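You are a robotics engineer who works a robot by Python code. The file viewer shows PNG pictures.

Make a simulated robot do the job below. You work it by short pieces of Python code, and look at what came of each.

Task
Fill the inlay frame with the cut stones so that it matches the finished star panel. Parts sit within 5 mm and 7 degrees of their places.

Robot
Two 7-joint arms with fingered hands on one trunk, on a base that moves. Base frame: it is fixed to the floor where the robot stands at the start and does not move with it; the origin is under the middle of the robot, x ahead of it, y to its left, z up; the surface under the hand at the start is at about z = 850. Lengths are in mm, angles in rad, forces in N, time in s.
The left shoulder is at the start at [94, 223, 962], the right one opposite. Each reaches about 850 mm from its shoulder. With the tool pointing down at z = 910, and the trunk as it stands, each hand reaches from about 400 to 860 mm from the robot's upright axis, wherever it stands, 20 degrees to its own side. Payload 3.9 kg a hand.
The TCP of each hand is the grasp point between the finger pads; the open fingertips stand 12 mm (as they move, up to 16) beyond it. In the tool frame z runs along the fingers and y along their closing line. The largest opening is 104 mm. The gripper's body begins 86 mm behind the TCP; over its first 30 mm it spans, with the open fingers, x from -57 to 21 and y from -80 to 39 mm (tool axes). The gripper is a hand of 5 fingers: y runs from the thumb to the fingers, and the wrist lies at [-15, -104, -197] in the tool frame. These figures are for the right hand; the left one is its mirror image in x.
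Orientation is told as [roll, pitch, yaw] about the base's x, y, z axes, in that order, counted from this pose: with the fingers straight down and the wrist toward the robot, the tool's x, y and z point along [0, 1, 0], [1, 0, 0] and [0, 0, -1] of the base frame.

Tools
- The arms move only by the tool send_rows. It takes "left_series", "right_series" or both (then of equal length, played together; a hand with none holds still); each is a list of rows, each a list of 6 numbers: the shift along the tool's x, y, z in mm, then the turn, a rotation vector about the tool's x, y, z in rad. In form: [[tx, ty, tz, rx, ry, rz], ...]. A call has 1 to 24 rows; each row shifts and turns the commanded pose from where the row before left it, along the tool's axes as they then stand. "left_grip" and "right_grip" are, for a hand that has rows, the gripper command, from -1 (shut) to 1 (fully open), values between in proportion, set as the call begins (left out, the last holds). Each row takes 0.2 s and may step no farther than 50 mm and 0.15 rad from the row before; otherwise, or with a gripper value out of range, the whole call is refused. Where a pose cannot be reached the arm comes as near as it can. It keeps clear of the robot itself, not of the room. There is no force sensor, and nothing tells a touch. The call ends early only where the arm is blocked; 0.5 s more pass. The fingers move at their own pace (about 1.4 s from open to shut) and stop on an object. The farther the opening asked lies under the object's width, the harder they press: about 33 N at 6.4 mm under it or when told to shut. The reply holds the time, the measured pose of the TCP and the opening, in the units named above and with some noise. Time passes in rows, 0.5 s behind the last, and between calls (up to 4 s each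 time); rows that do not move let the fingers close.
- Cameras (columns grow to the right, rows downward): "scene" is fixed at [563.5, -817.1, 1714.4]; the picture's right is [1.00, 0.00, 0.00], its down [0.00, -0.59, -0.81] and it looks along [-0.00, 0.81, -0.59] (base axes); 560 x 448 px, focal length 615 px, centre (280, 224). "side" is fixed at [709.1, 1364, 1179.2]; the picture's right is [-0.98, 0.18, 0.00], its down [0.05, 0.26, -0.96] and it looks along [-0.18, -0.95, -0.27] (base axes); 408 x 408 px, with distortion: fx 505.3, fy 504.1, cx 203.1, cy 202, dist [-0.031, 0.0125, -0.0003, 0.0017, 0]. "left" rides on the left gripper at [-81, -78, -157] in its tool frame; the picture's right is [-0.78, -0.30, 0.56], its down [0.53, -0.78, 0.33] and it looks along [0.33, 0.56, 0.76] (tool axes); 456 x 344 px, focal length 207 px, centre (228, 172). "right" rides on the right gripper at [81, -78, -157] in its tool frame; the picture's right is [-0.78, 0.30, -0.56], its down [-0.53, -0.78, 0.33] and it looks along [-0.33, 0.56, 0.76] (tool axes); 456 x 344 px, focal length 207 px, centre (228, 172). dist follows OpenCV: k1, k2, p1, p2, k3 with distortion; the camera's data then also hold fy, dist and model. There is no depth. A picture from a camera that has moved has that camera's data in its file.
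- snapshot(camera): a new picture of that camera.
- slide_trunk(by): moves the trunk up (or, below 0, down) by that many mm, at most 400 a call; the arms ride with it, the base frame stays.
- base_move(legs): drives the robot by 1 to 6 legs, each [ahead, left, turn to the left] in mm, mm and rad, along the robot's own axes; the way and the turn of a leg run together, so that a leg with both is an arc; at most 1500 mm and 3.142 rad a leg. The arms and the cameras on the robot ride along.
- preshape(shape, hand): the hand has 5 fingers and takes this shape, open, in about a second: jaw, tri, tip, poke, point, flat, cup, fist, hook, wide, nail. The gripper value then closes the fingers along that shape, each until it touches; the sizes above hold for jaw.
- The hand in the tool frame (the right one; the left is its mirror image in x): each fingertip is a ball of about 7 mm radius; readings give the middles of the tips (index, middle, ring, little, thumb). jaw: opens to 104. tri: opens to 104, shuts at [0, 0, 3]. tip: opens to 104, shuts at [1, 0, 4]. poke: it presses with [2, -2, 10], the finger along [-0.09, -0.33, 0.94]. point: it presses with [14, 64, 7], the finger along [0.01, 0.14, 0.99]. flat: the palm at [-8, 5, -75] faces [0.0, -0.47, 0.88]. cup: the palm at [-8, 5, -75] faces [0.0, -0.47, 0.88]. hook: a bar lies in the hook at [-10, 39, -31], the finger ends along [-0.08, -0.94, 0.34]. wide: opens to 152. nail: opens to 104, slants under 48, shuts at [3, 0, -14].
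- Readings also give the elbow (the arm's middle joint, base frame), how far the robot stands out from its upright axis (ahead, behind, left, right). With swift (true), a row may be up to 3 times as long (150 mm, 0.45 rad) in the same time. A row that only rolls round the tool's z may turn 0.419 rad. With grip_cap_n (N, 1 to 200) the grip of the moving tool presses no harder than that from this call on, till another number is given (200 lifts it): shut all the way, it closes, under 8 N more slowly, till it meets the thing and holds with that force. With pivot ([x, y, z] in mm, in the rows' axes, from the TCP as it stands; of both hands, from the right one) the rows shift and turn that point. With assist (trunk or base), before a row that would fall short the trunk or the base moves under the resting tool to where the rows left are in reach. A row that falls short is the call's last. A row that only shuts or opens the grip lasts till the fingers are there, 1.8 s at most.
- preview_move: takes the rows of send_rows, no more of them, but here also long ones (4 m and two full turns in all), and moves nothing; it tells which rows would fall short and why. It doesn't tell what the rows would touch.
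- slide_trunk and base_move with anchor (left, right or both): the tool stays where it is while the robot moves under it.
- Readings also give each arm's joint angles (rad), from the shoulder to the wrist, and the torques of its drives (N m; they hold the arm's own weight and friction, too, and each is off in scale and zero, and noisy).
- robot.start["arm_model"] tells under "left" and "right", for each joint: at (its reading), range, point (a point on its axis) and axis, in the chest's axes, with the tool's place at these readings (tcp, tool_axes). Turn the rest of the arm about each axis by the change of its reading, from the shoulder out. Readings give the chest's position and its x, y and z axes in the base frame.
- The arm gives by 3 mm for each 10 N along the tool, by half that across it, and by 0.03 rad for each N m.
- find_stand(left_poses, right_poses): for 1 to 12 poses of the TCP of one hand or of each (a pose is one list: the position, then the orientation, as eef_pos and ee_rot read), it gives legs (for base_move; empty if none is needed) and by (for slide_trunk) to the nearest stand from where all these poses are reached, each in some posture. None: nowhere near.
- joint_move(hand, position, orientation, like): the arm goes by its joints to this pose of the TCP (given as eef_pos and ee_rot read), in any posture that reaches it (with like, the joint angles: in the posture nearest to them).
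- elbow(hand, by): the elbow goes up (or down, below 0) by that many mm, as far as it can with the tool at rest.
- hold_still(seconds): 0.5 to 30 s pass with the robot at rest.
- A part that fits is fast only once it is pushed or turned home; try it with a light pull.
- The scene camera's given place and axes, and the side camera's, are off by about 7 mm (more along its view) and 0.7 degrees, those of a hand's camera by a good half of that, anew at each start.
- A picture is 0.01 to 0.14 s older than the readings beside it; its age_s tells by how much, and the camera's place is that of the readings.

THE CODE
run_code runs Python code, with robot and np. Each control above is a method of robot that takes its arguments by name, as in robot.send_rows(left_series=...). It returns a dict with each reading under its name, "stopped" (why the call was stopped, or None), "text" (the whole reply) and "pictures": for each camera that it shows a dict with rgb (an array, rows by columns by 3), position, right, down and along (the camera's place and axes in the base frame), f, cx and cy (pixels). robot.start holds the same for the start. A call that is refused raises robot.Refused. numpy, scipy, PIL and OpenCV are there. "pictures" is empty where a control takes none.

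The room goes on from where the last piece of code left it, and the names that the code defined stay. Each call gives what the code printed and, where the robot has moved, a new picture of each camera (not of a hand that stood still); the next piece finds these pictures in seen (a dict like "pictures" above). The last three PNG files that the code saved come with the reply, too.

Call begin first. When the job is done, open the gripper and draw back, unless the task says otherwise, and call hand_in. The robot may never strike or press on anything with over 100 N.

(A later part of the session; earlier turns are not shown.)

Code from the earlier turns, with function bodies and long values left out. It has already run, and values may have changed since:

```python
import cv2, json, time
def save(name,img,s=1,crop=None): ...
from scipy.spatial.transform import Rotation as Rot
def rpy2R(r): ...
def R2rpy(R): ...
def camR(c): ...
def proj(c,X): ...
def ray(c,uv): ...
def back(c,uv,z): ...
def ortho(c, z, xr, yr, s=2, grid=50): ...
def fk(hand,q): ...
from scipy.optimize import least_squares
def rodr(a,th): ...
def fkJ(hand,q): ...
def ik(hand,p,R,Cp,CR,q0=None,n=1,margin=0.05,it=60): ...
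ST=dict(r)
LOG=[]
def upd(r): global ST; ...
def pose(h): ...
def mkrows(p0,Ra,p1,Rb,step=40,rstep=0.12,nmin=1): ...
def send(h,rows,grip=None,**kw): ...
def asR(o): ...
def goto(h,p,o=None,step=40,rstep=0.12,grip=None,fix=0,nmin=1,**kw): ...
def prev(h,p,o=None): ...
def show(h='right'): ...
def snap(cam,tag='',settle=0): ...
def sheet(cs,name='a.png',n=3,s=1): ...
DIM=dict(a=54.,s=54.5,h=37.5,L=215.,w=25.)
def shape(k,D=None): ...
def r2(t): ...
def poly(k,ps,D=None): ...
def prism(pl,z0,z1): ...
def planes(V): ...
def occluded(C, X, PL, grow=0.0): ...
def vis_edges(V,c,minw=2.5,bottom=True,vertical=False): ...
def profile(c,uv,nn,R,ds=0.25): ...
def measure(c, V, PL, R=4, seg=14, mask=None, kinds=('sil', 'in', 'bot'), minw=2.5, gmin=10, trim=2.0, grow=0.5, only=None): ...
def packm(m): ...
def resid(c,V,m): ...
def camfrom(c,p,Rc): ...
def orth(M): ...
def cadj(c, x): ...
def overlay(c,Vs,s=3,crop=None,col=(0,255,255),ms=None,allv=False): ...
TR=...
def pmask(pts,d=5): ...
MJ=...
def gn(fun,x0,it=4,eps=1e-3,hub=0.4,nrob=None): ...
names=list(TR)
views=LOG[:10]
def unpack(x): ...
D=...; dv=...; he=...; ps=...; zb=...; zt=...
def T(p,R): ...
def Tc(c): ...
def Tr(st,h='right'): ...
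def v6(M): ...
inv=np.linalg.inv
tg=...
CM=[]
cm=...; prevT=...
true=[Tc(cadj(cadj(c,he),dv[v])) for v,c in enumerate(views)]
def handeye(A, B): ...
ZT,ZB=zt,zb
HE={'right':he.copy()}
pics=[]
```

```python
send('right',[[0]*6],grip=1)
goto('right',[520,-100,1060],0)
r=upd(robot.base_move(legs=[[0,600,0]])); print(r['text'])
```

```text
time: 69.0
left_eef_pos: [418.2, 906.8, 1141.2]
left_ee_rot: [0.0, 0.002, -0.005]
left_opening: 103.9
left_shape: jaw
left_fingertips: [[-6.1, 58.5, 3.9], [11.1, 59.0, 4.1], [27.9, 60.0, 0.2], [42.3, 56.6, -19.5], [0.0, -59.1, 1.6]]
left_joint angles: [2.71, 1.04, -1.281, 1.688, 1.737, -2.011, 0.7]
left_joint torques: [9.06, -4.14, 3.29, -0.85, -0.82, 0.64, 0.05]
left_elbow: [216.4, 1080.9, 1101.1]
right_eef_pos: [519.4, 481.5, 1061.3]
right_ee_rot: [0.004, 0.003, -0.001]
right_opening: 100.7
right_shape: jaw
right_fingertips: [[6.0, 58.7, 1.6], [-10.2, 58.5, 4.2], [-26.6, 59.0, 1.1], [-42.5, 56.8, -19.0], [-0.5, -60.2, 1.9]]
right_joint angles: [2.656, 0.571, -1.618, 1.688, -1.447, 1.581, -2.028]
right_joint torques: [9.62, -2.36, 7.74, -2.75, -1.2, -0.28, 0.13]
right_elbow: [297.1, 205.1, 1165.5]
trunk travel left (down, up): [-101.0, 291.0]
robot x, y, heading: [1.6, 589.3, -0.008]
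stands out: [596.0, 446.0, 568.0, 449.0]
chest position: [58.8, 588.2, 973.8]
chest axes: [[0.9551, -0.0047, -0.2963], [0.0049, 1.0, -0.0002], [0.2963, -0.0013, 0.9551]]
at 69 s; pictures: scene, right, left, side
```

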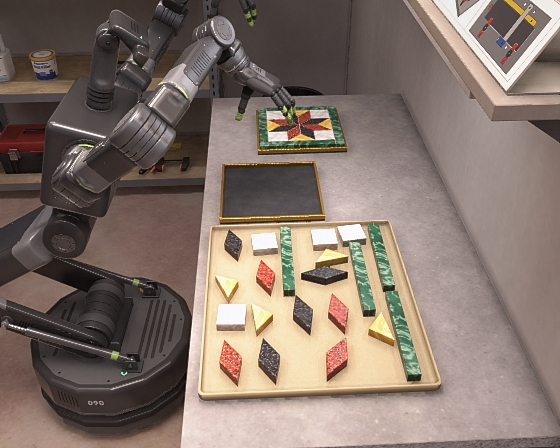

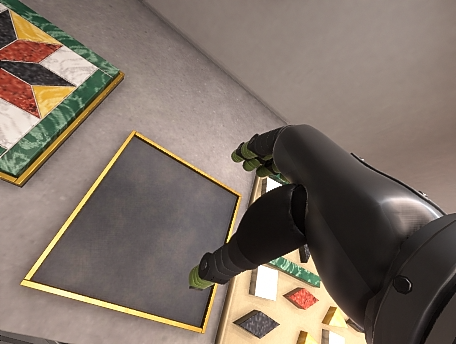

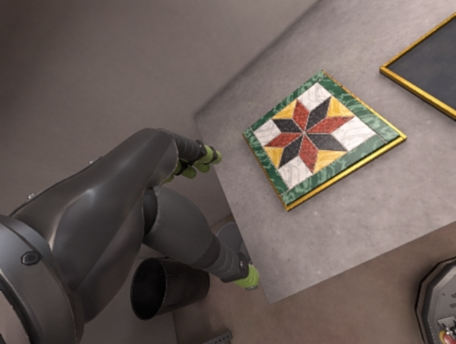

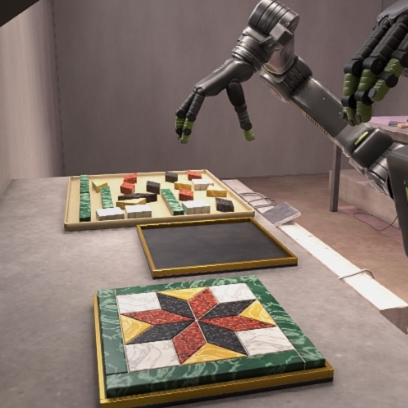

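```python
n0=len(LOG)
snap('right','frame',0.5); cL=snap('left','ref'); cS=snap('scene','all'); cSide=snap('side','all')
vs=[([520,400,980],0),([560,360,1000],[0,15,0]),([500,470,960],-40),([560,430,960],35),([470,380,950],0),([600,650,1020],[0,10,0]),([600,700,1000],20),([560,690,1040],[10,0,15])]
for p,o in vs:
    t=prev('right',p,o)
    if not t.startswith('every row'):
        print(p,o,t[:400]); continue
    goto('right',p,o); c=snap('right','frame',0.5); show()
FV=[c for c in LOG[n0:] if c['tag']=='frame']
sheet(FV)
```

```text
right [519.0, 401.1, 979.1] [ 0.11  0.17 -0.06] open 100.7 q [2.541, 0.862, -1.669, 1.953, -1.58, 1.489, -2.054] t 71.7
right [560.8, 359.3, 1000.3] [-0.23 14.78 -0.11] open 100.7 q [2.499, 0.752, -1.691, 1.506, -1.4, 1.63, -2.398] t 73.3
right [502.3, 470.7, 961.8] [ -0.23   0.   -39.76] open 100.7 q [2.627, 0.457, -1.813, 1.88, -1.485, 1.766, -1.178] t 75.6
right [559.3, 427.9, 958.8] [ 0.34 -0.11 34.89] open 100.7 q [2.372, 0.853, -1.613, 1.763, -1.389, 1.22, -2.787] t 78.7
right [469.6, 380.2, 948.8] [ 0.   -0.23 -0.17] open 100.7 q [2.585, 1.018, -1.705, 2.185, -1.587, 1.484, -1.974] t 80.8
right [598.2, 652.6, 1021.6] [ 0.06 10.08  0.17] open 100.7 q [2.466, -0.037, -1.644, 0.946, -1.421, 1.578, -2.168] t 83.4
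right [600.1, 697.9, 1001.5] [-0.17 -0.06 20.17] open 100.7 q [2.412, 0.01, -1.609, 1.154, -1.532, 1.312, -2.297] t 85.8
right [557.2, 692.5, 1039.0] [10.2   0.06 14.95] open 100.5 q [2.464, 0.127, -1.532, 1.318, -1.477, 1.328, -2.073] t 87.9
at 88 s; pictures: scene, right, side, a.png
```

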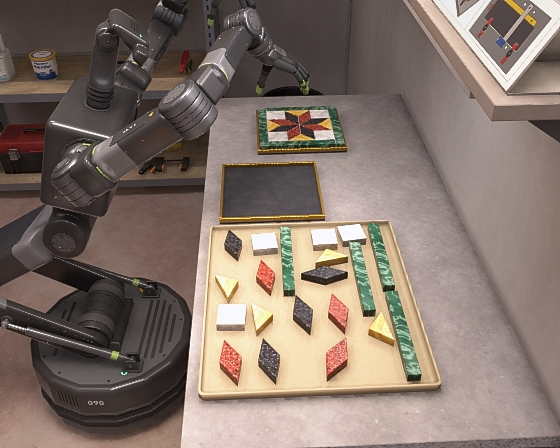

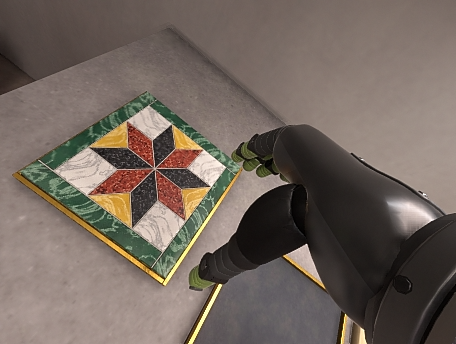

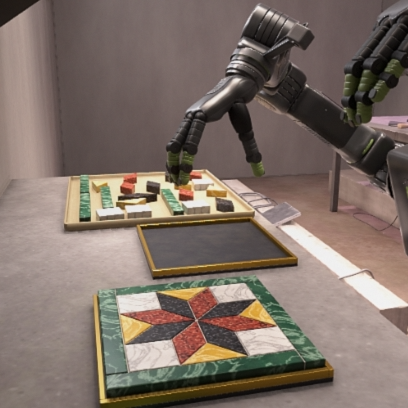

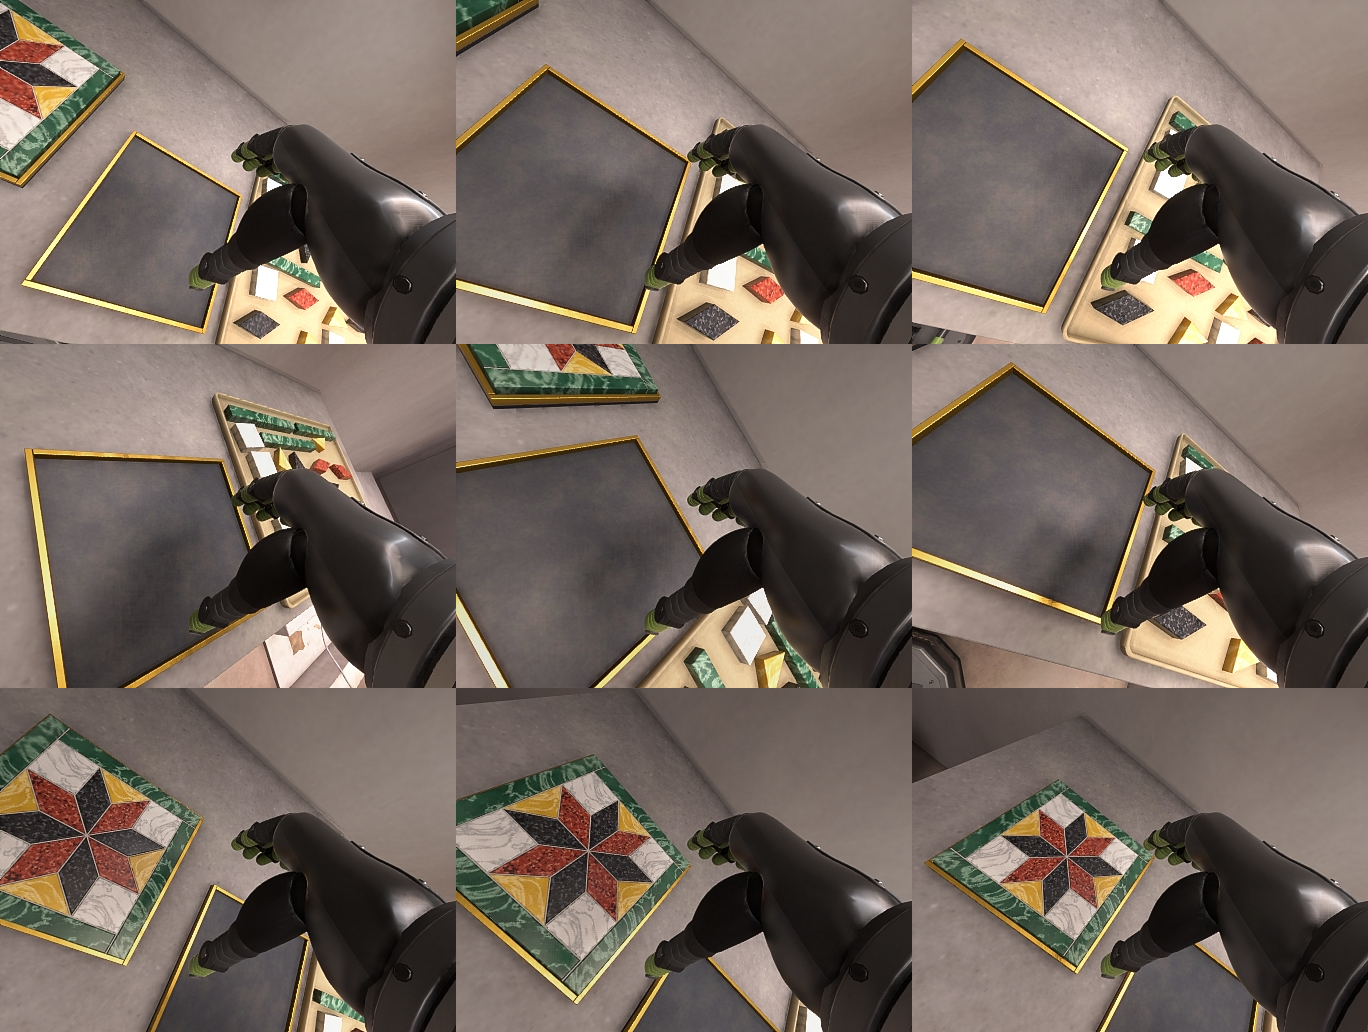

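```python
def cc(c): return cadj(c,HE[c['cam']]) if c.get('cam') in HE else c
sheet([ortho(cc(FV[i]),874.5,(470,770),(650,950),2.6) for i in (6,7)],'a.png',2)
sheet([ortho(cc(FV[i]),866,(390,690),(320,620),2.6) for i in (0,2)],'b.png',2)
```

```text
at 88 s; pictures: a.png, b.png
```

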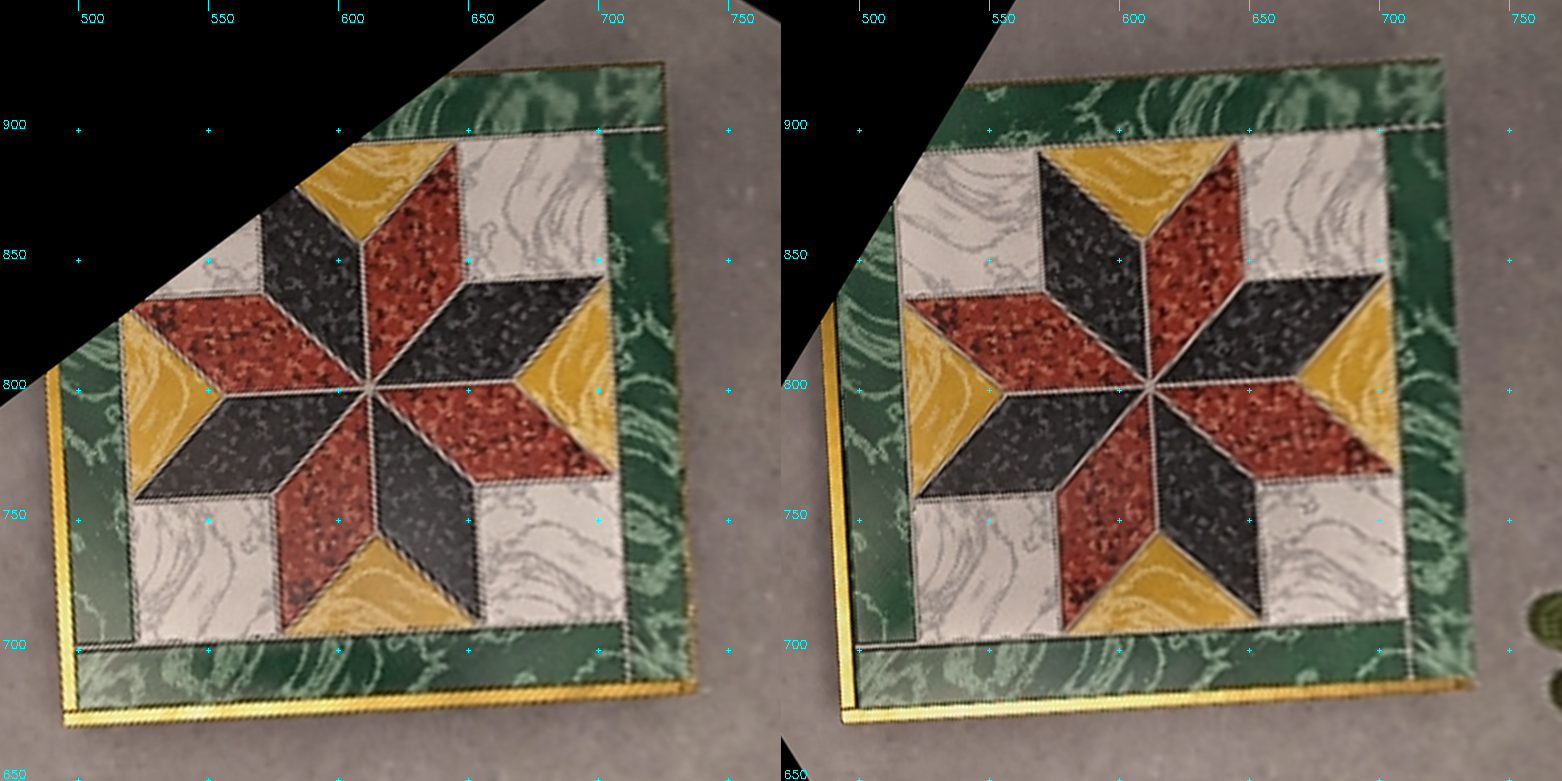

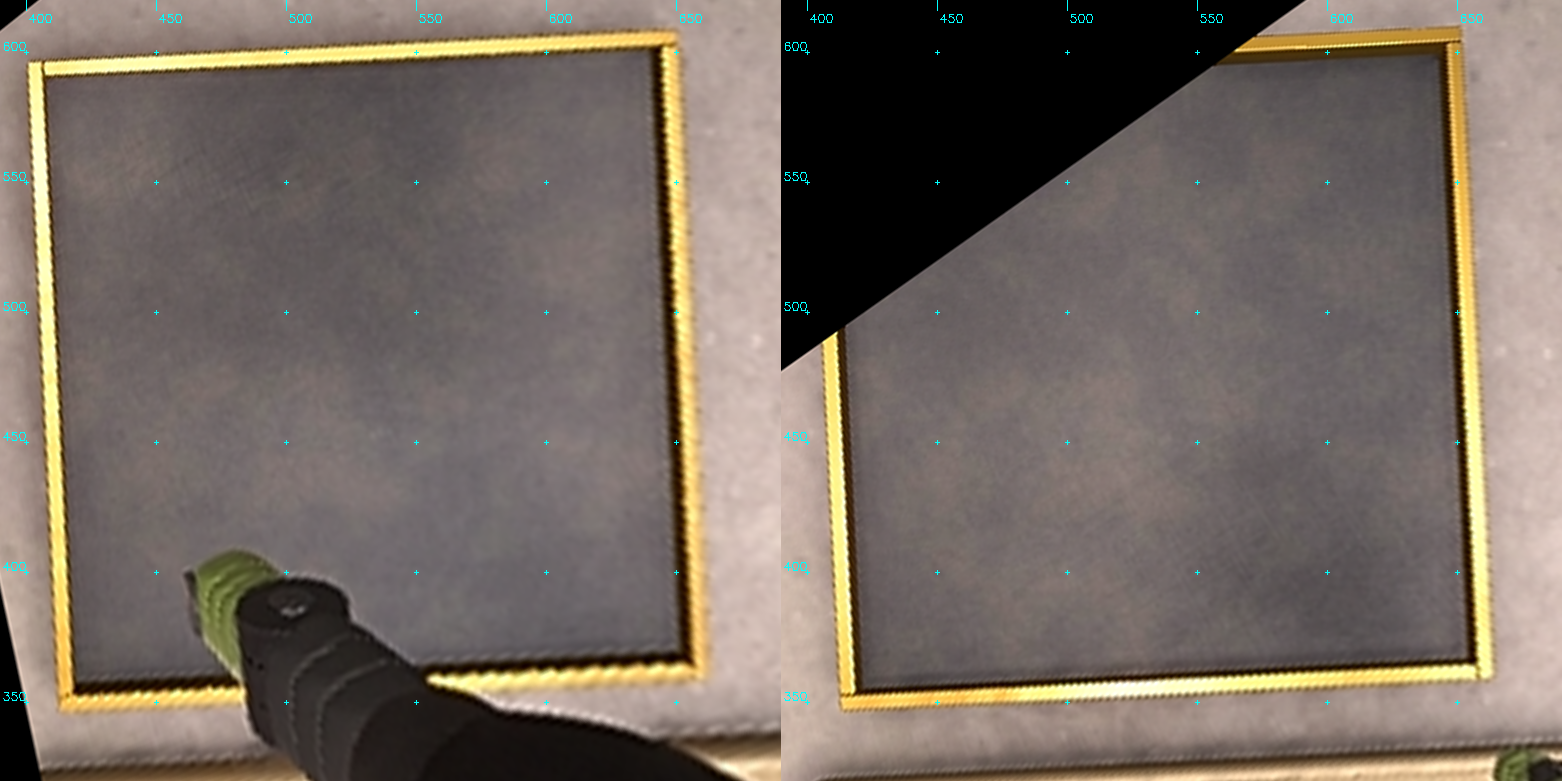

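```python
FR=dict(x=532.5,y=478.,t=2.8,hi=119.5,ho=125.,zr=866.,zf=856.)
def rims(F):
    out=[]
    for k in range(4):
        pl=np.array([[F['hi'],-F['hi']],[F['ho'],-F['ho']],[F['ho'],F['ho']],[F['hi'],F['hi']]])@r2(F['t']+90*k).T+[F['x'],F['y']]
        out.append(prism(pl,F['zf'],F['zr']))
    return out
def meas_rims(c,F,others=[],R=3,mask=None):
    Vl=rims(F); ml=[]
    for n,V in enumerate(Vl):
        for m in measure(c,V,others,R=R,mask=mask,only=(1,3,7),seg=20,trim=4): ml.append((m[0]+8*n,m[1]+8*n)+m[2:])
    return ml
keys=list(FR); views=FV[:6]; nv=len(views)
x=np.r_[[FR[k] for k in keys],np.zeros(6*nv)]; x00=x.copy()
trV=[prism(poly(k[0],v),ZB,ZT) for k,v in TR.items()]; trPL=[planes(V) for V in trV]; trAll=np.concatenate(trV); off=np.cumsum([0]+[len(V) for V in trV])
for it,R in enumerate([3,2.5,2,1.5]):
    F=dict(zip(keys,x[:7])); dv=x[7:].reshape(nv,6)
    MM=[packm(meas_rims(cadj(cc(c),dv[v]),F,R=R,mask=MJ)) for v,c in enumerate(views)]
    nr=sum(len(m['t']) for m in MM)
    def fun(x):
        F=dict(zip(keys,x[:7])); dv=x[7:].reshape(nv,6); V=np.concatenate(rims(F))
        return np.concatenate([resid(cadj(cc(c),dv[v]),V,MM[v]) for v,c in enumerate(views)]+[(dv/np.array([.7,.7,.7,1.2,1.2,1.2])).ravel()*0.3,(x[:7]-x00[:7])*0.01])
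    x,r,C=gn(fun,x,it=3,nrob=nr,hub=[1,0.6,0.4,0.3][it])
    print(it,nr,np.median(np.abs(r[:nr])),x[:7])
F=dict(zip(keys,x[:7])); dv=x[7:].reshape(nv,6); print(dv,np.sqrt(np.diag(C))[:7]*0.3)
save('a.png',overlay(cadj(cc(views[1]),dv[1]),rims(F),4,crop=(0,50,260,344),allv=True,ms=[MM[1]]))
```

```text
0 395 0.16008274989054727 [531.5  477.35   2.85 118.91 124.64 867.21 858.54]
1 356 0.13998574923875398 [531.05 477.34   2.83 118.79 124.53 867.45 858.63]
2 356 0.12092379738612688 [531.02 477.36   2.83 118.81 124.56 867.42 858.57]
3 366 0.11945459260761572 [530.98 477.33   2.82 118.99 124.65 867.14 858.22]
[[ 0.02 -0.36 -0.83  0.53 -0.24  0.04]
 [-0.2  -0.41 -0.42  0.65  0.16  0.82]
 [-0.51  0.53  0.63 -0.92 -0.01 -0.06]
 [ 0.46  0.25  0.09 -0.35  0.62  0.36]
 [ 0.46 -0.08  0.73  0.76  0.22 -1.05]
 [ 0.26  0.13  0.25 -0.6   0.13 -0.16]] [0.43 0.33 0.03 0.47 0.49 1.12 1.16]
at 88 s; pictures: a.png
```

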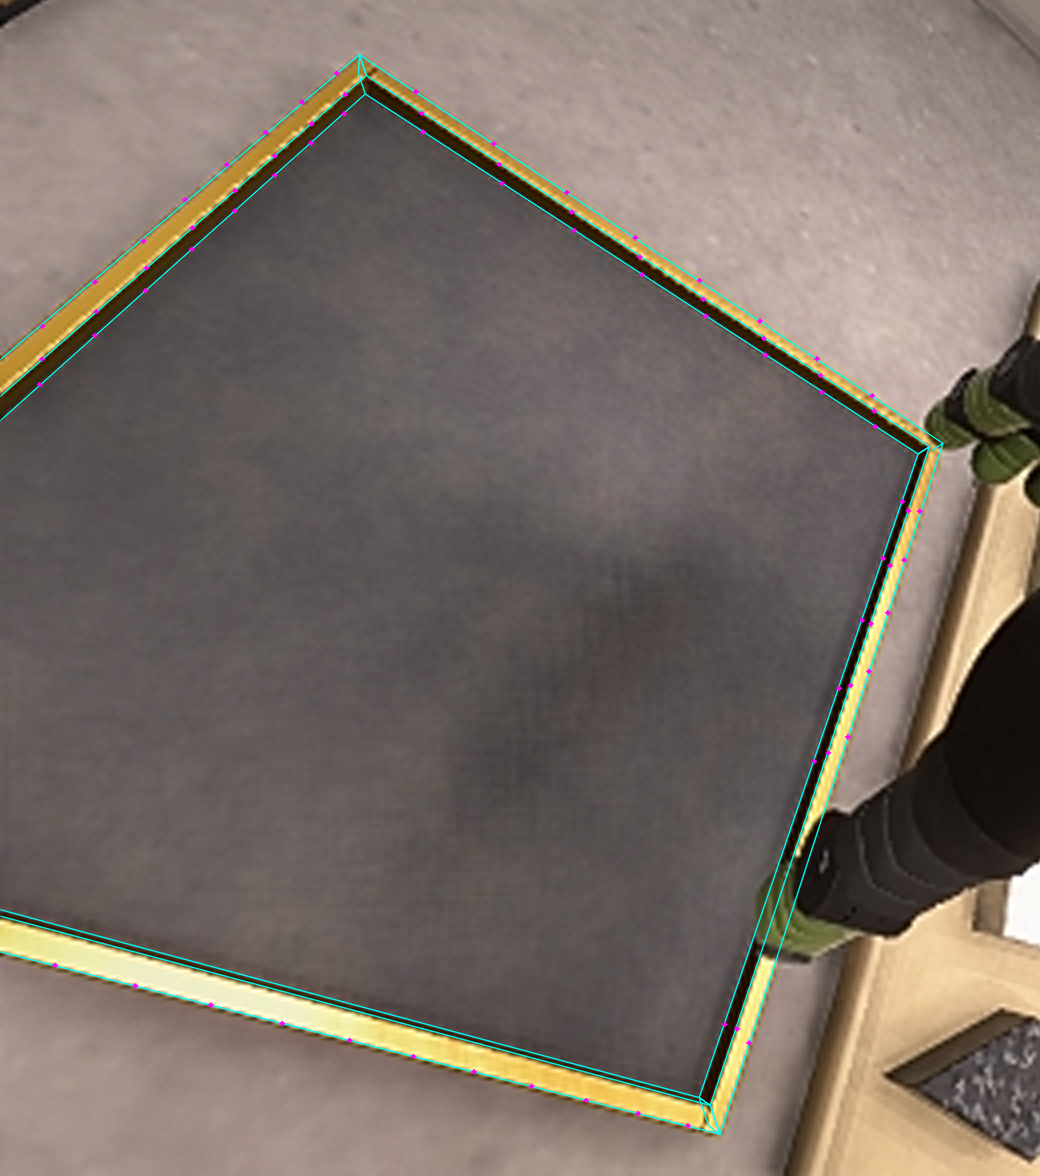

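```python
FR.update({k:float(v) for k,v in F.items()})
Ms=[inv(Tr(c['st']))@Tc(c) for c in LOG if c['cam']=='right']
Xn=T(np.mean([m[:3,3] for m in Ms],0),orth(np.mean([m[:3,:3] for m in Ms],0))); print(Xn, np.std([m[:3,3] for m in Ms],0))
def E6(x): return T(x[:3],Rot.from_rotvec(np.array(x[3:])/1000).as_matrix())
XC=Xn@E6(HE['right']); print(XC)
def camT(c,M): return camfrom(c,M[:3,3],M[:3,:3].T)
def drawtips(c,X,tips,s=8,crop=(190,130,290,280),rad=(7,7,7,7,8.3)):
    ct=camT(c,X); im=cv2.resize(c['rgb'],None,fx=s,fy=s,interpolation=cv2.INTER_CUBIC)
    for t,r in zip(tips,rad):
        t=np.array(t,float); d=t-X[:3,3]; d/=np.linalg.norm(d); a=np.cross(d,[1,0,0]); a/=np.linalg.norm(a); b=np.cross(d,a)
        th=np.linspace(0,2*np.pi,40)[:,None]; uv=proj(ct,t+r*(a*np.cos(th)+b*np.sin(th)))
        cv2.polylines(im,[np.round((uv*s-0.5)*16).astype(np.int32)],True,(0,255,255),1,cv2.LINE_AA,4)
    return im[crop[1]*s:crop[3]*s,crop[0]*s:crop[2]*s]
sheet([drawtips(pics[1],XC,[[9.3,26,3.8],[-9.3,26,3.8],[0,0,-99],[0,0,-99],[0,-27,3]],s=6),drawtips(pics[3],XC,[[0.2,26,3.8],[0,0,-99],[0,0,-99],[0,0,-99],[0,-27,3]],s=6),drawtips(pics[5],XC,pics[5]['st']['right_fingertips'],s=6)],'a.png',3)
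```

```text
[[  -0.78   -0.53   -0.33   81.8 ]
 [   0.3    -0.78    0.56  -78.4 ]
 [  -0.56    0.33    0.76 -156.81]
 [   0.      0.      0.      1.  ]] [0.74 1.29 1.04]
[[  -0.78   -0.54   -0.33   77.4 ]
 [   0.31   -0.78    0.55  -77.42]
 [  -0.55    0.33    0.77 -153.57]
 [   0.      0.      0.      1.  ]]
at 88 s; pictures: a.png
```

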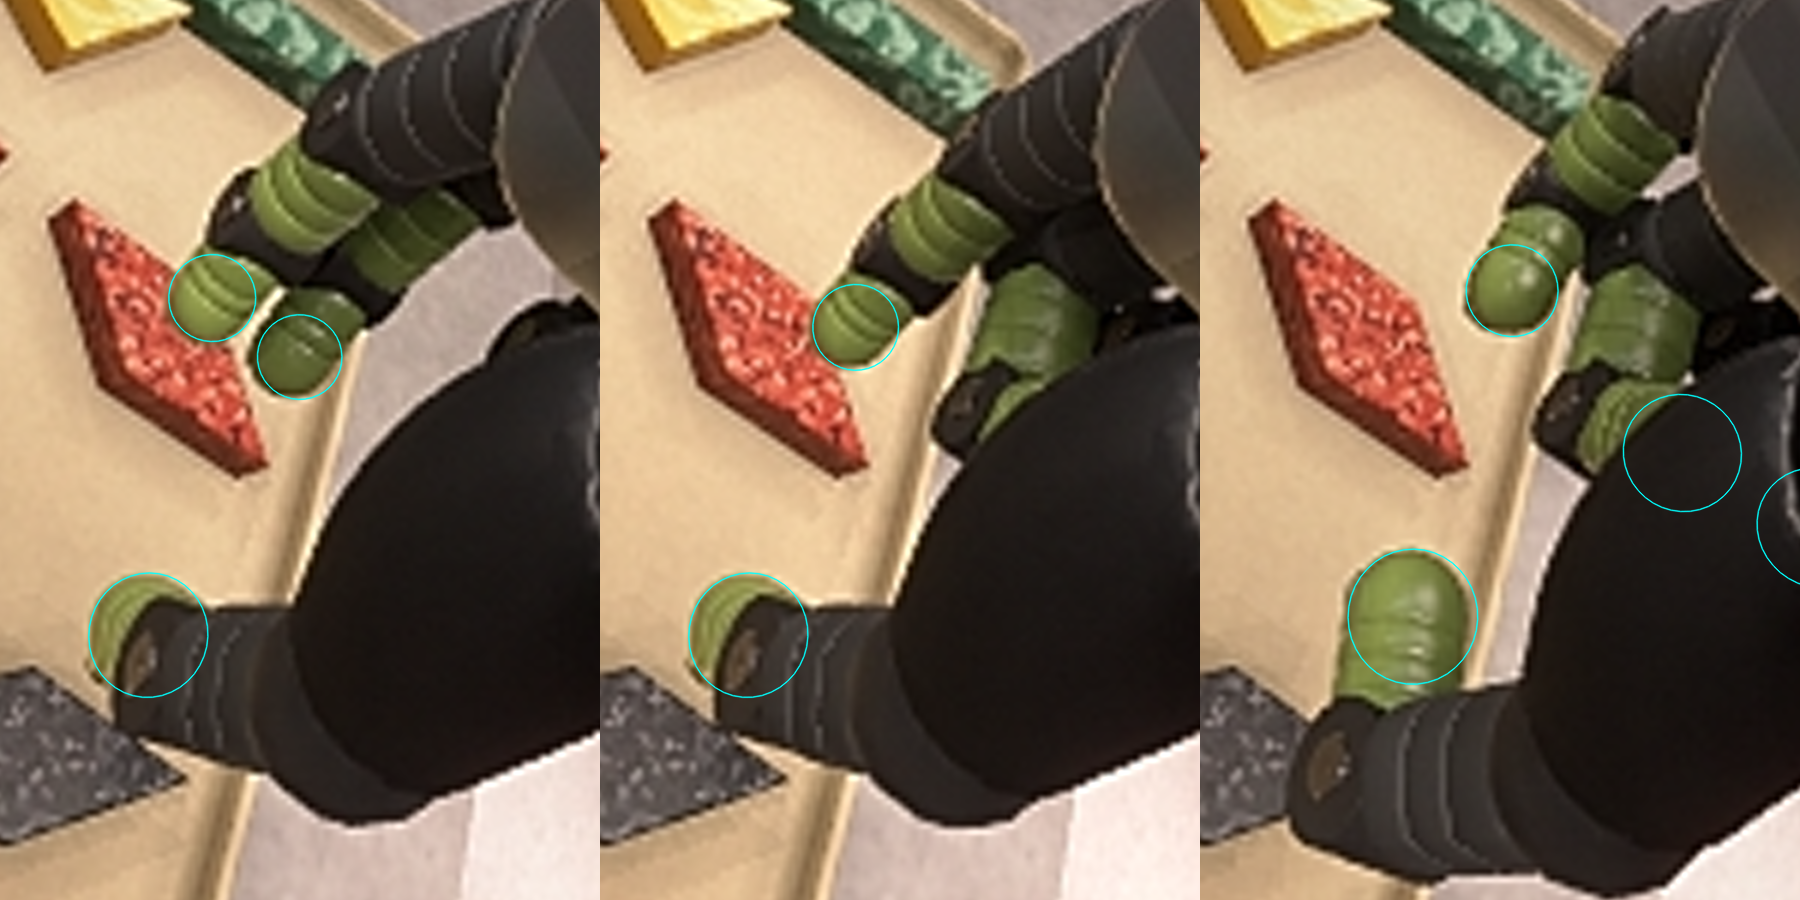

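```python
TH=18.3
PLACED={}   # name -> pose3 in world
ZF=858.0
def hull(m,circs):
    pts=[(u+r*np.cos(a),v+r*np.sin(a)) for u,v,r in circs for a in np.linspace(0,2*np.pi,16)]
    cv2.fillConvexPoly(m,cv2.convexHull(np.round(pts).astype(np.int32)),1)
def handmask(c,d=2):
    if c.get('cam')!='right': return c.get('mask')
    st=c['st']; uv=proj(camT(c,XC),np.array(st['right_fingertips'],float)); m=np.zeros((344,456),np.uint8)
    cv2.fillPoly(m,[np.array([(285,122),(310,124),(456,215),(456,344),(365,344),(310,250),(280,185),(272,150)],np.int32)],1)
    i,mi,rg,li,t=uv
    hull(m,[(*i,7.5),(i[0]+7,i[1]-10,8)]); hull(m,[(i[0]+7,i[1]-10,8),(283,139,14)])
    if st['right_shape'] in('tri','jaw'):
        hull(m,[(*mi,7.5),(mi[0]+6,mi[1]-10,8),(285,155,14)])
    else: hull(m,[(254,198,11),(262,180,12),(285,175,15)])
    if st['right_shape']=='jaw': hull(m,[(*rg,7.5),(290,170,14)])
    hull(m,[(*t,10.5),(t[0]+3,t[1]+8,10.5)]); hull(m,[(t[0]+5,t[1]+6,12),((t[0]+290)/2-3,(t[1]+225)/2+8,19)]); hull(m,[(285,213,30),(262,228,26),((t[0]+290)/2-3,(t[1]+225)/2+8,19)])
    return cv2.dilate(m,np.ones((2*d+1,2*d+1),np.uint8))>0
def statics(skip=()):
    o={k:prism(poly(k[0],v),ZB,ZT) for k,v in TR.items() if k not in skip}
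    o.update({k:prism(poly(k[0],v),ZF,ZF+TH) for k,v in PLACED.items() if k not in skip})
    return o
def local(k): return prism(shape(k),-TH,0)     # origin: centre of the top face
def app(M,V): return V@M[:3,:3].T+M[:3,3]
def near(c,V,dist=450): return np.linalg.norm(V.mean(0)-c['position'])<dist
def jointw(c,V,m,PL,ztop):
    # lower the weight of edges that have a neighbour's top right beside them
    i,j,t=m[:3]; n=len(V)//2
    if i>=n or not PL: return 1.
    X=V[i]+t*(V[j]-V[i]); N,_=planes(V); q=X+N[i]*2.5-np.array([0,0,1.5])
    return 0.25 if any((Nn@q-d<0).all() for Nn,d in PL) else 1.
def meas_obj(c,k,obj,PL,R,mask,**kw):
    others=[p for n,p in PL.items() if n!=k]
    ms=measure(c,obj[k],others,R=R,mask=mask,grow=0.0,**kw)
    ot=[p for n,p in PL.items() if n!=k and not n.startswith('rim')]
    return [m[:5]+(m[5]*jointw(c,obj[k],m,ot,0),m[6]) for m in ms]
def world_edges(c,obj,PL,R,mask,use,frame=True):
    Vs=[]; ml=[]; off=0
    if frame:
        ml+=meas_rims(c,FR,[p for n,p in PL.items() if not n.startswith('rim')],R=R,mask=mask); Vs+=rims(FR); off=32
    for k in use:
        if not near(c,obj[k]): continue
        ml+=[(m[0]+off,m[1]+off)+m[2:] for m in meas_obj(c,k,obj,PL,R,mask)]; Vs.append(obj[k]); off+=len(obj[k])
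    return np.concatenate(Vs),packm(ml)
SIG=np.array([1.2,1.2,1.2,1.5,1.5,1.5])
def locate(c,held=None,where='tray',skip=(),Rs=(3,2,1.5),verbose=True):
    # true camera pose from the stones and the frame; held=(name, pose in tool)
    c0=cc(c); mask=handmask(c); x=np.zeros(6)
    for R in Rs:
        c1=cadj(c0,x); obj=statics(skip); use=[k for k in obj if (k in TR)==(where=='tray')]
        PL={k:planes(V) for k,V in obj.items()}
        PL.update({'rim%d'%i:planes(V) for i,V in enumerate(rims(FR))})
        if held: PL['held']=planes(app(Tc(c1)@inv(XC)@held[1],local(held[0][0])))
        V,m=world_edges(c1,obj,PL,R,mask,use,frame=(where!='tray')); nr=len(m['t'])
        x,r,C=gn(lambda x:np.r_[resid(cadj(c0,x),V,m),x/SIG*0.25],x,it=3,nrob=nr,hub=0.2*R)
    c1=cadj(c0,x); c['loc']=Tc(c1); M=c['loc']@inv(XC)
    if verbose: print(' located n=%d res=%.2f dev'%(nr,np.median(np.abs(r[:nr]))),x,'tool',M[:3,3],np.degrees(R2rpy(M[:3,:3])))
    return c1,M,m
def moveto(M,Mt,**kw):
    # the tool is truly at M; move it to Mt by a relative move
    return send('right',mkrows(M[:3,3],M[:3,:3],Mt[:3,3],Mt[:3,:3],kw.pop('step',10),kw.pop('rstep',0.05)),**kw)
def g_of(w): return float(np.clip(w/52-1,-1,1))
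goto('right',[560,450,1000],0)
upd(robot.preshape(shape='tri',hand='right'))
p=TR['G1']; print(prev('right',[p[0],p[1],920],p[2]-90))
goto('right',[p[0],p[1],920],p[2]-90,grip=g_of(42)); c=snap('right','hover',0.5); show()
c1,M,m=locate(c)
im=overlay(c1,statics().values(),3,ms=[m]); mk=cv2.resize(handmask(c).astype(np.uint8),None,fx=3,fy=3,interpolation=cv2.INTER_NEAREST)
cv2.drawContours(im,cv2.findContours(mk,cv2.RETR_LIST,cv2.CHAIN_APPROX_NONE)[0],-1,(255,255,0),1); save('a.png',im)
```

```text
every row is in reach
right fingertips at the last pose, as now bent (base frame): [[629.0, 209.0, 920.0], [631.0, 191.0, 918.0], [565.0, 173.0, 975.0], [563.0, 162.0, 979.0], [511.0, 196.0, 919.0]]
right [571.2, 197.9, 921.1] [-0.34 -0.11  2.12] open 41.0 q [2.393, 1.236, -1.73, 1.712, -1.635, 1.295, -2.691] t 94.2
 located n=161 res=0.14 dev [-1.47 -1.57 -0.46  0.19 -1.11  1.16] tool [572.16 198.76 921.24] [-0.28 -0.07  2.13]
at 94 s; pictures: scene, right, side, a.png
```

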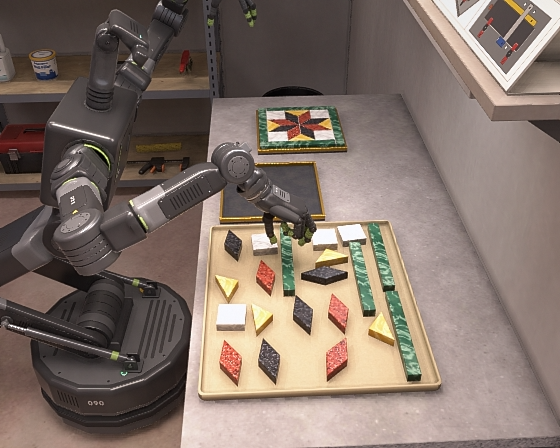

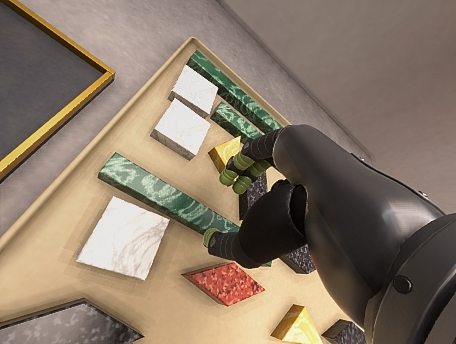

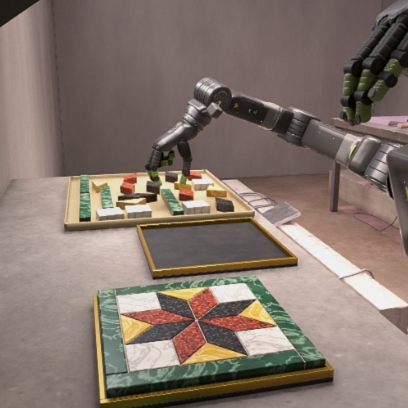

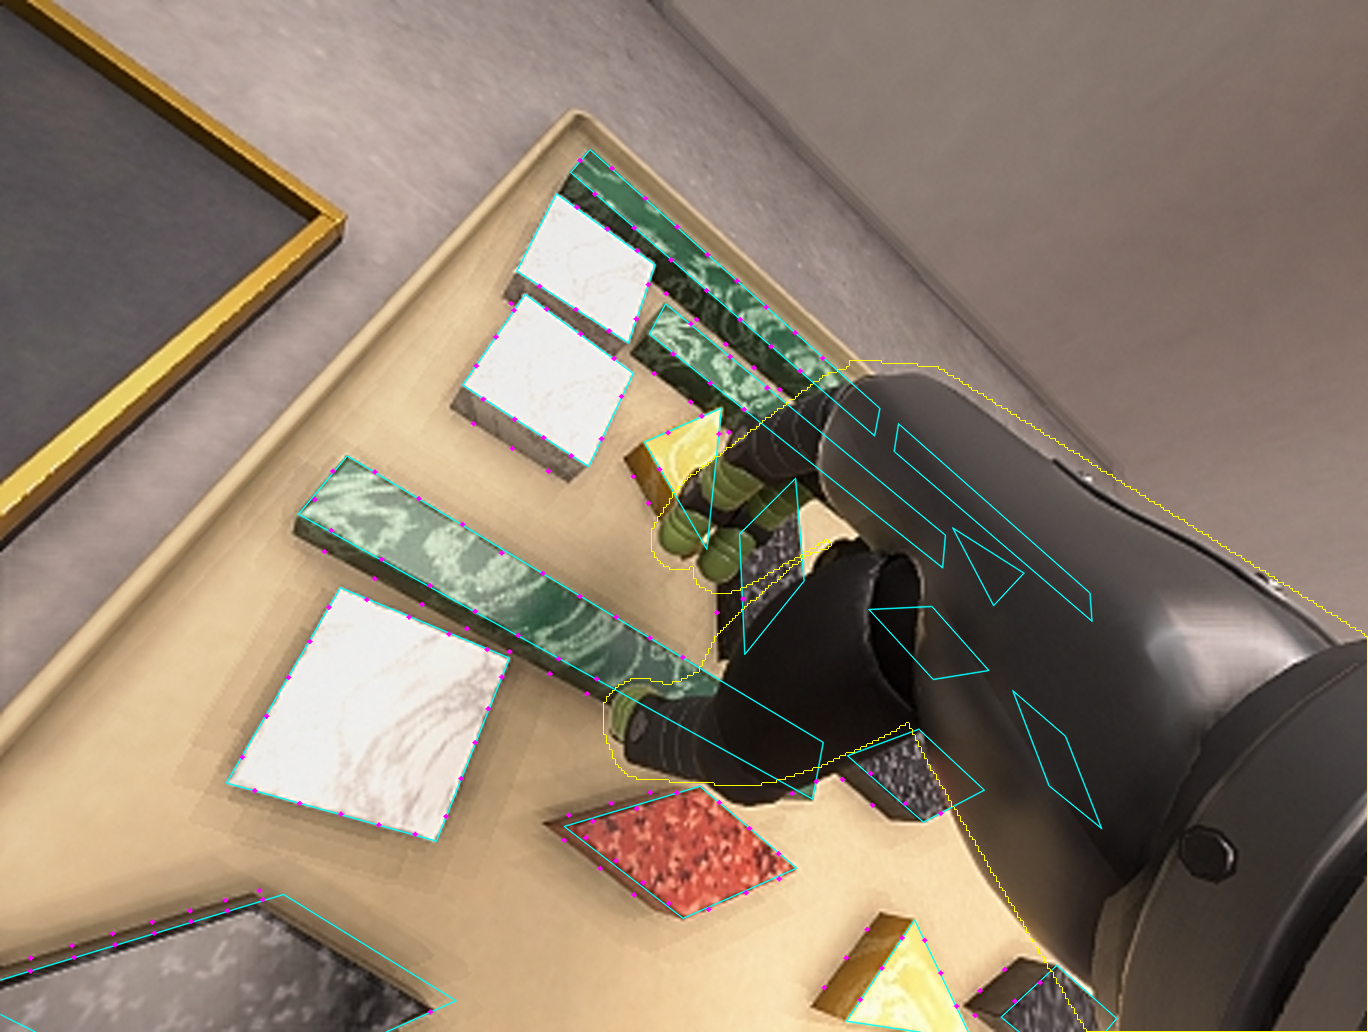

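```python
_hm=handmask
def handmask(c,d=2):
    m=_hm(c,d)
    if c.get('cam')=='right':
        t=proj(camT(c,XC),np.array(c['st']['right_fingertips'][4],float)); k=np.zeros((344,456),np.uint8)
        hull(k,[(t[0]+38,t[1]+12,23),(290,220,27)]); m=m|(k>0)
    return m
def fit_stone(k,cs,Rs=(4,2.5,1.5),verbose=True,skip=(),helds=None):
    src=TR if k in TR else PLACED; z0,z1=(ZB,ZT) if k in TR else (ZF,ZF+TH); x0=np.array(src[k],float); x=x0.copy()
    cl=[camT(c,c['loc']) for c in cs]; masks=[handmask(c) for c in cs]
    for R in Rs:
        obj=statics(skip); obj[k]=prism(poly(k[0],x),z0,z1); PL={n:planes(V) for n,V in obj.items()}
        PL.update({'rim%d'%i:planes(V) for i,V in enumerate(rims(FR))})
        MM=[packm(meas_obj(c,k,obj,PL,R,mk)) for c,mk in zip(cl,masks)]; nr=sum(len(m['t']) for m in MM)
        if nr<3: print(k,'not seen'); return x0
        x,r,C=gn(lambda x:np.concatenate([resid(c,prism(poly(k[0],x),z0,z1),m) for c,m in zip(cl,MM) if len(m['t'])]+[(x-x0)*0.03]),x,it=3,nrob=nr,hub=0.25*R)
    if verbose: print(' fit',k,x,'moved',x-x0,'n',nr,'res %.2f'%np.median(np.abs(r[:nr])),'sd',np.sqrt(np.diag(C))*0.3)
    src[k]=x; return x
for c_ in FV[:6]: locate(c_,where='frame')
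fit_stone('K4',FV[:3]+[c])
Mt=T([p[0],p[1],ZT-0.5],asR(p[2]-90))
Mh=Mt.copy(); Mh[2,3]+=14
moveto(M,Mh); c=snap('right','pre',0.5); show(); c1,M,m=locate(c)
moveto(M,Mt); c=snap('right','pre',0.5); show(); c1,M,m=locate(c); print(Mt[:3,3])
save('a.png',overlay(c1,statics().values(),4,crop=(60,60,330,300)))
```

```text
located n=27 res=0.04 dev [ 4.28 -2.73 -6.15  1.6   1.75 -0.22] tool [ 521.28  482.71 1069.64] [-0.04  0.2   0.02]
 located n=80 res=0.14 dev [-0.35 -0.32 -0.47  0.91  0.64  0.97] tool [520.33 401.53 979.72] [ 0.09  0.3  -0.02]
 located n=55 res=0.12 dev [-0.55  0.54  0.65 -0.97  0.06  0.05] tool [ 560.72  358.78 1001.2 ] [-0.21 14.77 -0.09]
 located n=64 res=0.15 dev [ 0.39  0.31 -0.01 -0.22  1.13  0.53] tool [500.79 469.72 961.03] [ -0.2   -0.03 -39.8 ]
 located n=75 res=0.17 dev [ 0.5  -0.08  0.76  0.91 -0.06 -1.38] tool [559.84 429.32 958.89] [ 0.29 -0.08 34.8 ]
 located n=81 res=0.11 dev [ 0.32  0.07  0.24 -0.81 -0.05 -0.22] tool [470.56 380.34 949.44] [ 0.12 -0.18 -0.15]
 fit K4 [451.48 247.83 104.71] moved [-3.39  4.57  0.25] n 42 res 0.16 sd [0.06 0.14 0.15]
right [571.4, 196.5, 888.2] [ 0.17 -0.06  2.06] open 41.0 q [2.379, 1.267, -1.799, 1.752, -1.656, 1.211, -2.672] t 95.9
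 located n=172 res=0.15 dev [-0.52 -0.5  -0.03  0.73 -1.59  0.8 ] tool [571.98 197.97 887.99] [0.3  0.06 2.13]
right [569.8, 195.6, 873.1] [-0.23 -0.06  1.6 ] open 41.0 q [2.354, 1.278, -1.808, 1.778, -1.691, 1.19, -2.646] t 97.1
 located n=175 res=0.17 dev [-0.13 -1.64  1.25 -0.11 -2.95  0.87] tool [570.89 197.88 873.79] [-0.21  0.08  1.62]
[571.59 197.3  873.89]
at 97 s; pictures: scene, right, side, a.png
```

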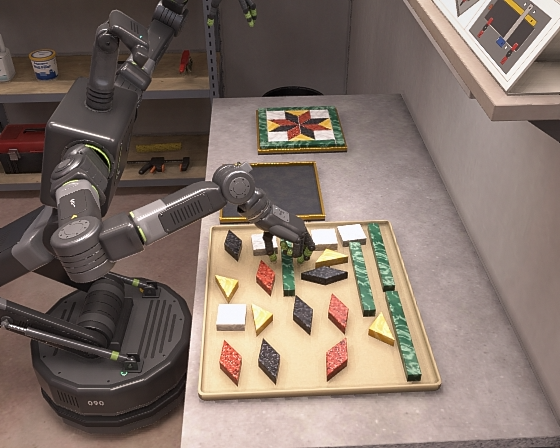

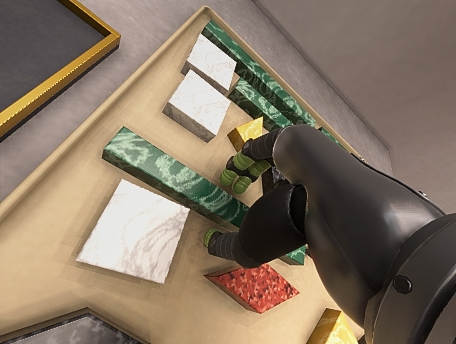

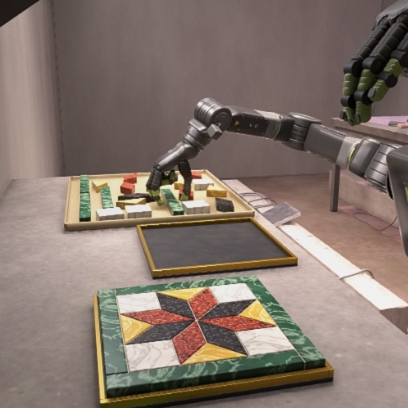

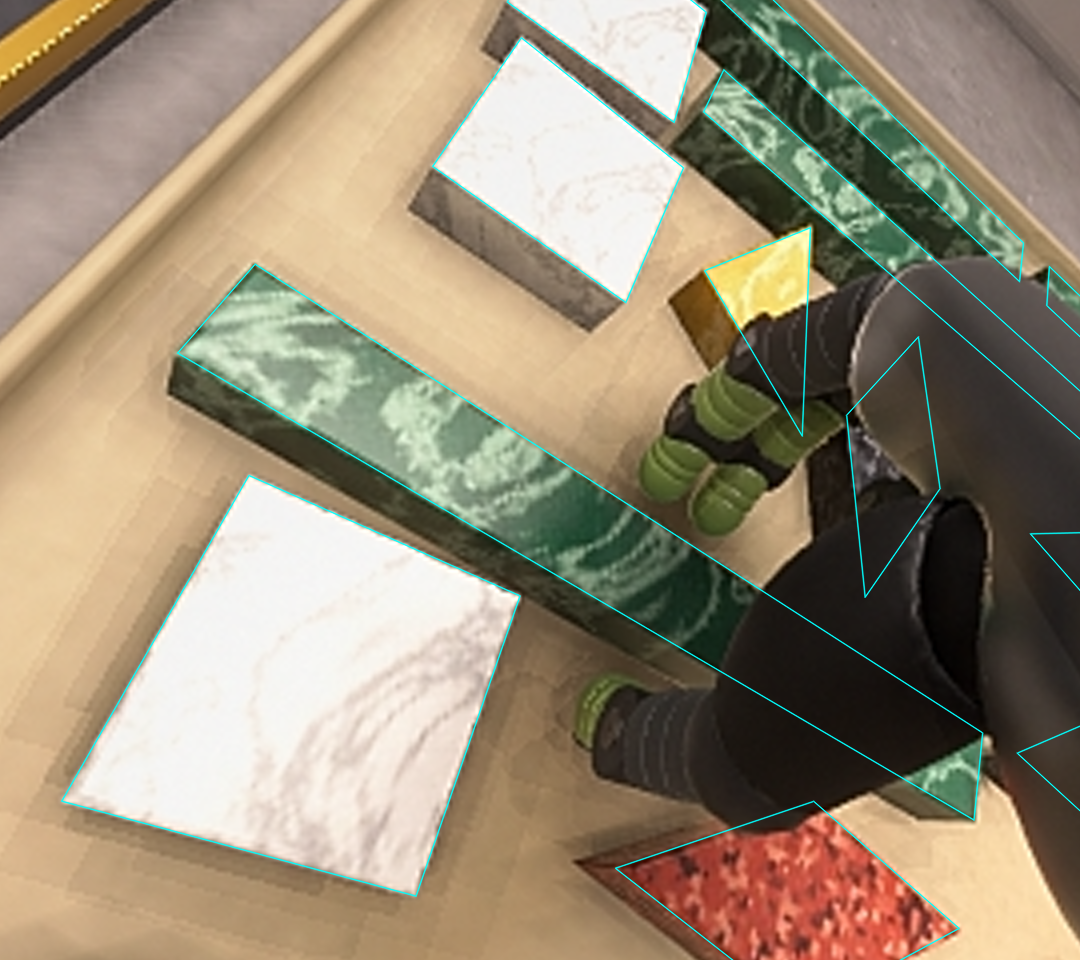

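```python
def fit_held(c,k,H0,Rs=(4,2.5,1.5),sig=(3,3,2,60,60,60),M=None,verbose=True):
    # pose of the held stone in the tool frame, from the hand camera alone
    ct=camT(c,XC); mask=handmask(c); x=np.zeros(6); Vl=local(k[0]); PL=[]
    if M is not None: PL=[planes(app(inv(M),V)) for V in statics((k,)).values()]
    for R in Rs:
        m=packm(measure(ct,app(H0@E6(x),Vl),PL,R=R,mask=mask,seg=12,kinds=('sil','in','bot','vert'),trim=1.5)); nr=len(m['t'])
        x,r,C=gn(lambda x:np.r_[resid(ct,app(H0@E6(x),Vl),m),x/np.array(sig)*0.25],x,it=3,nrob=nr,hub=0.2*R)
    H=H0@E6(x)
    if verbose: print(' held n=%d res=%.2f change'%(nr,np.median(np.abs(r[:nr]))),x,'sd',np.sqrt(np.diag(C))*0.25,'\n   top centre in tool',H[:3,3],'tilt(deg) about tool x,y',np.degrees([H[1,2],-H[0,2]]))
    return H,m
def TS(ps,z): return T([ps[0],ps[1],z],Rot.from_euler('z',ps[2],degrees=True).as_matrix())
H=inv(M)@TS(TR['G1'],ZT)
r=send('right',[[0]*6],grip=-1,grip_cap_n=15); upd(robot.hold_still(seconds=0.5)); print(ST['right_opening'],ST['right_fingertips'])
c=snap('right','closed'); H,m=fit_held(c,'G1',H)
send('right',[[0,0,-4,0,0,0]]*6); c=snap('right','lift',0.5); print(ST['right_opening'],ST['right_fingertips'])
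H,m=fit_held(c,'G1',H)
save('a.png',overlay(camT(c,XC),[app(H,local('G'))],4,crop=(60,60,330,300),ms=[m],allv=True))
```

```text
20.4 [[8.8, 17.1, 3.7], [-8.7, 17.2, 3.7], [-24.9, -5.6, -64.0], [-35.7, -7.3, -69.7], [0.4, -16.6, 3.0]]
 held n=35 res=0.11 change [ 0.06  0.83  1.66 17.84 -4.15  1.23] sd [0.18 0.19 0.37 6.71 4.66 2.27] 
   top centre in tool [-0.55 -0.15 -2.26] tilt(deg) about tool x,y [0.94 0.44]
20.4 [[8.8, 17.1, 3.7], [-8.7, 17.2, 3.7], [-24.7, -3.4, -65.6], [-36.8, -5.3, -71.3], [0.4, -16.6, 3.0]]
 held n=35 res=0.08 change [ 0.15 -0.63 -0.73 20.98  0.65  0.3 ] sd [0.19 0.21 0.39 7.72 5.05 2.66] 
   top centre in tool [-0.39  0.47 -1.52] tilt(deg) about tool x,y [2.14 0.39]
at 102 s; pictures: scene, right, side, a.png
```

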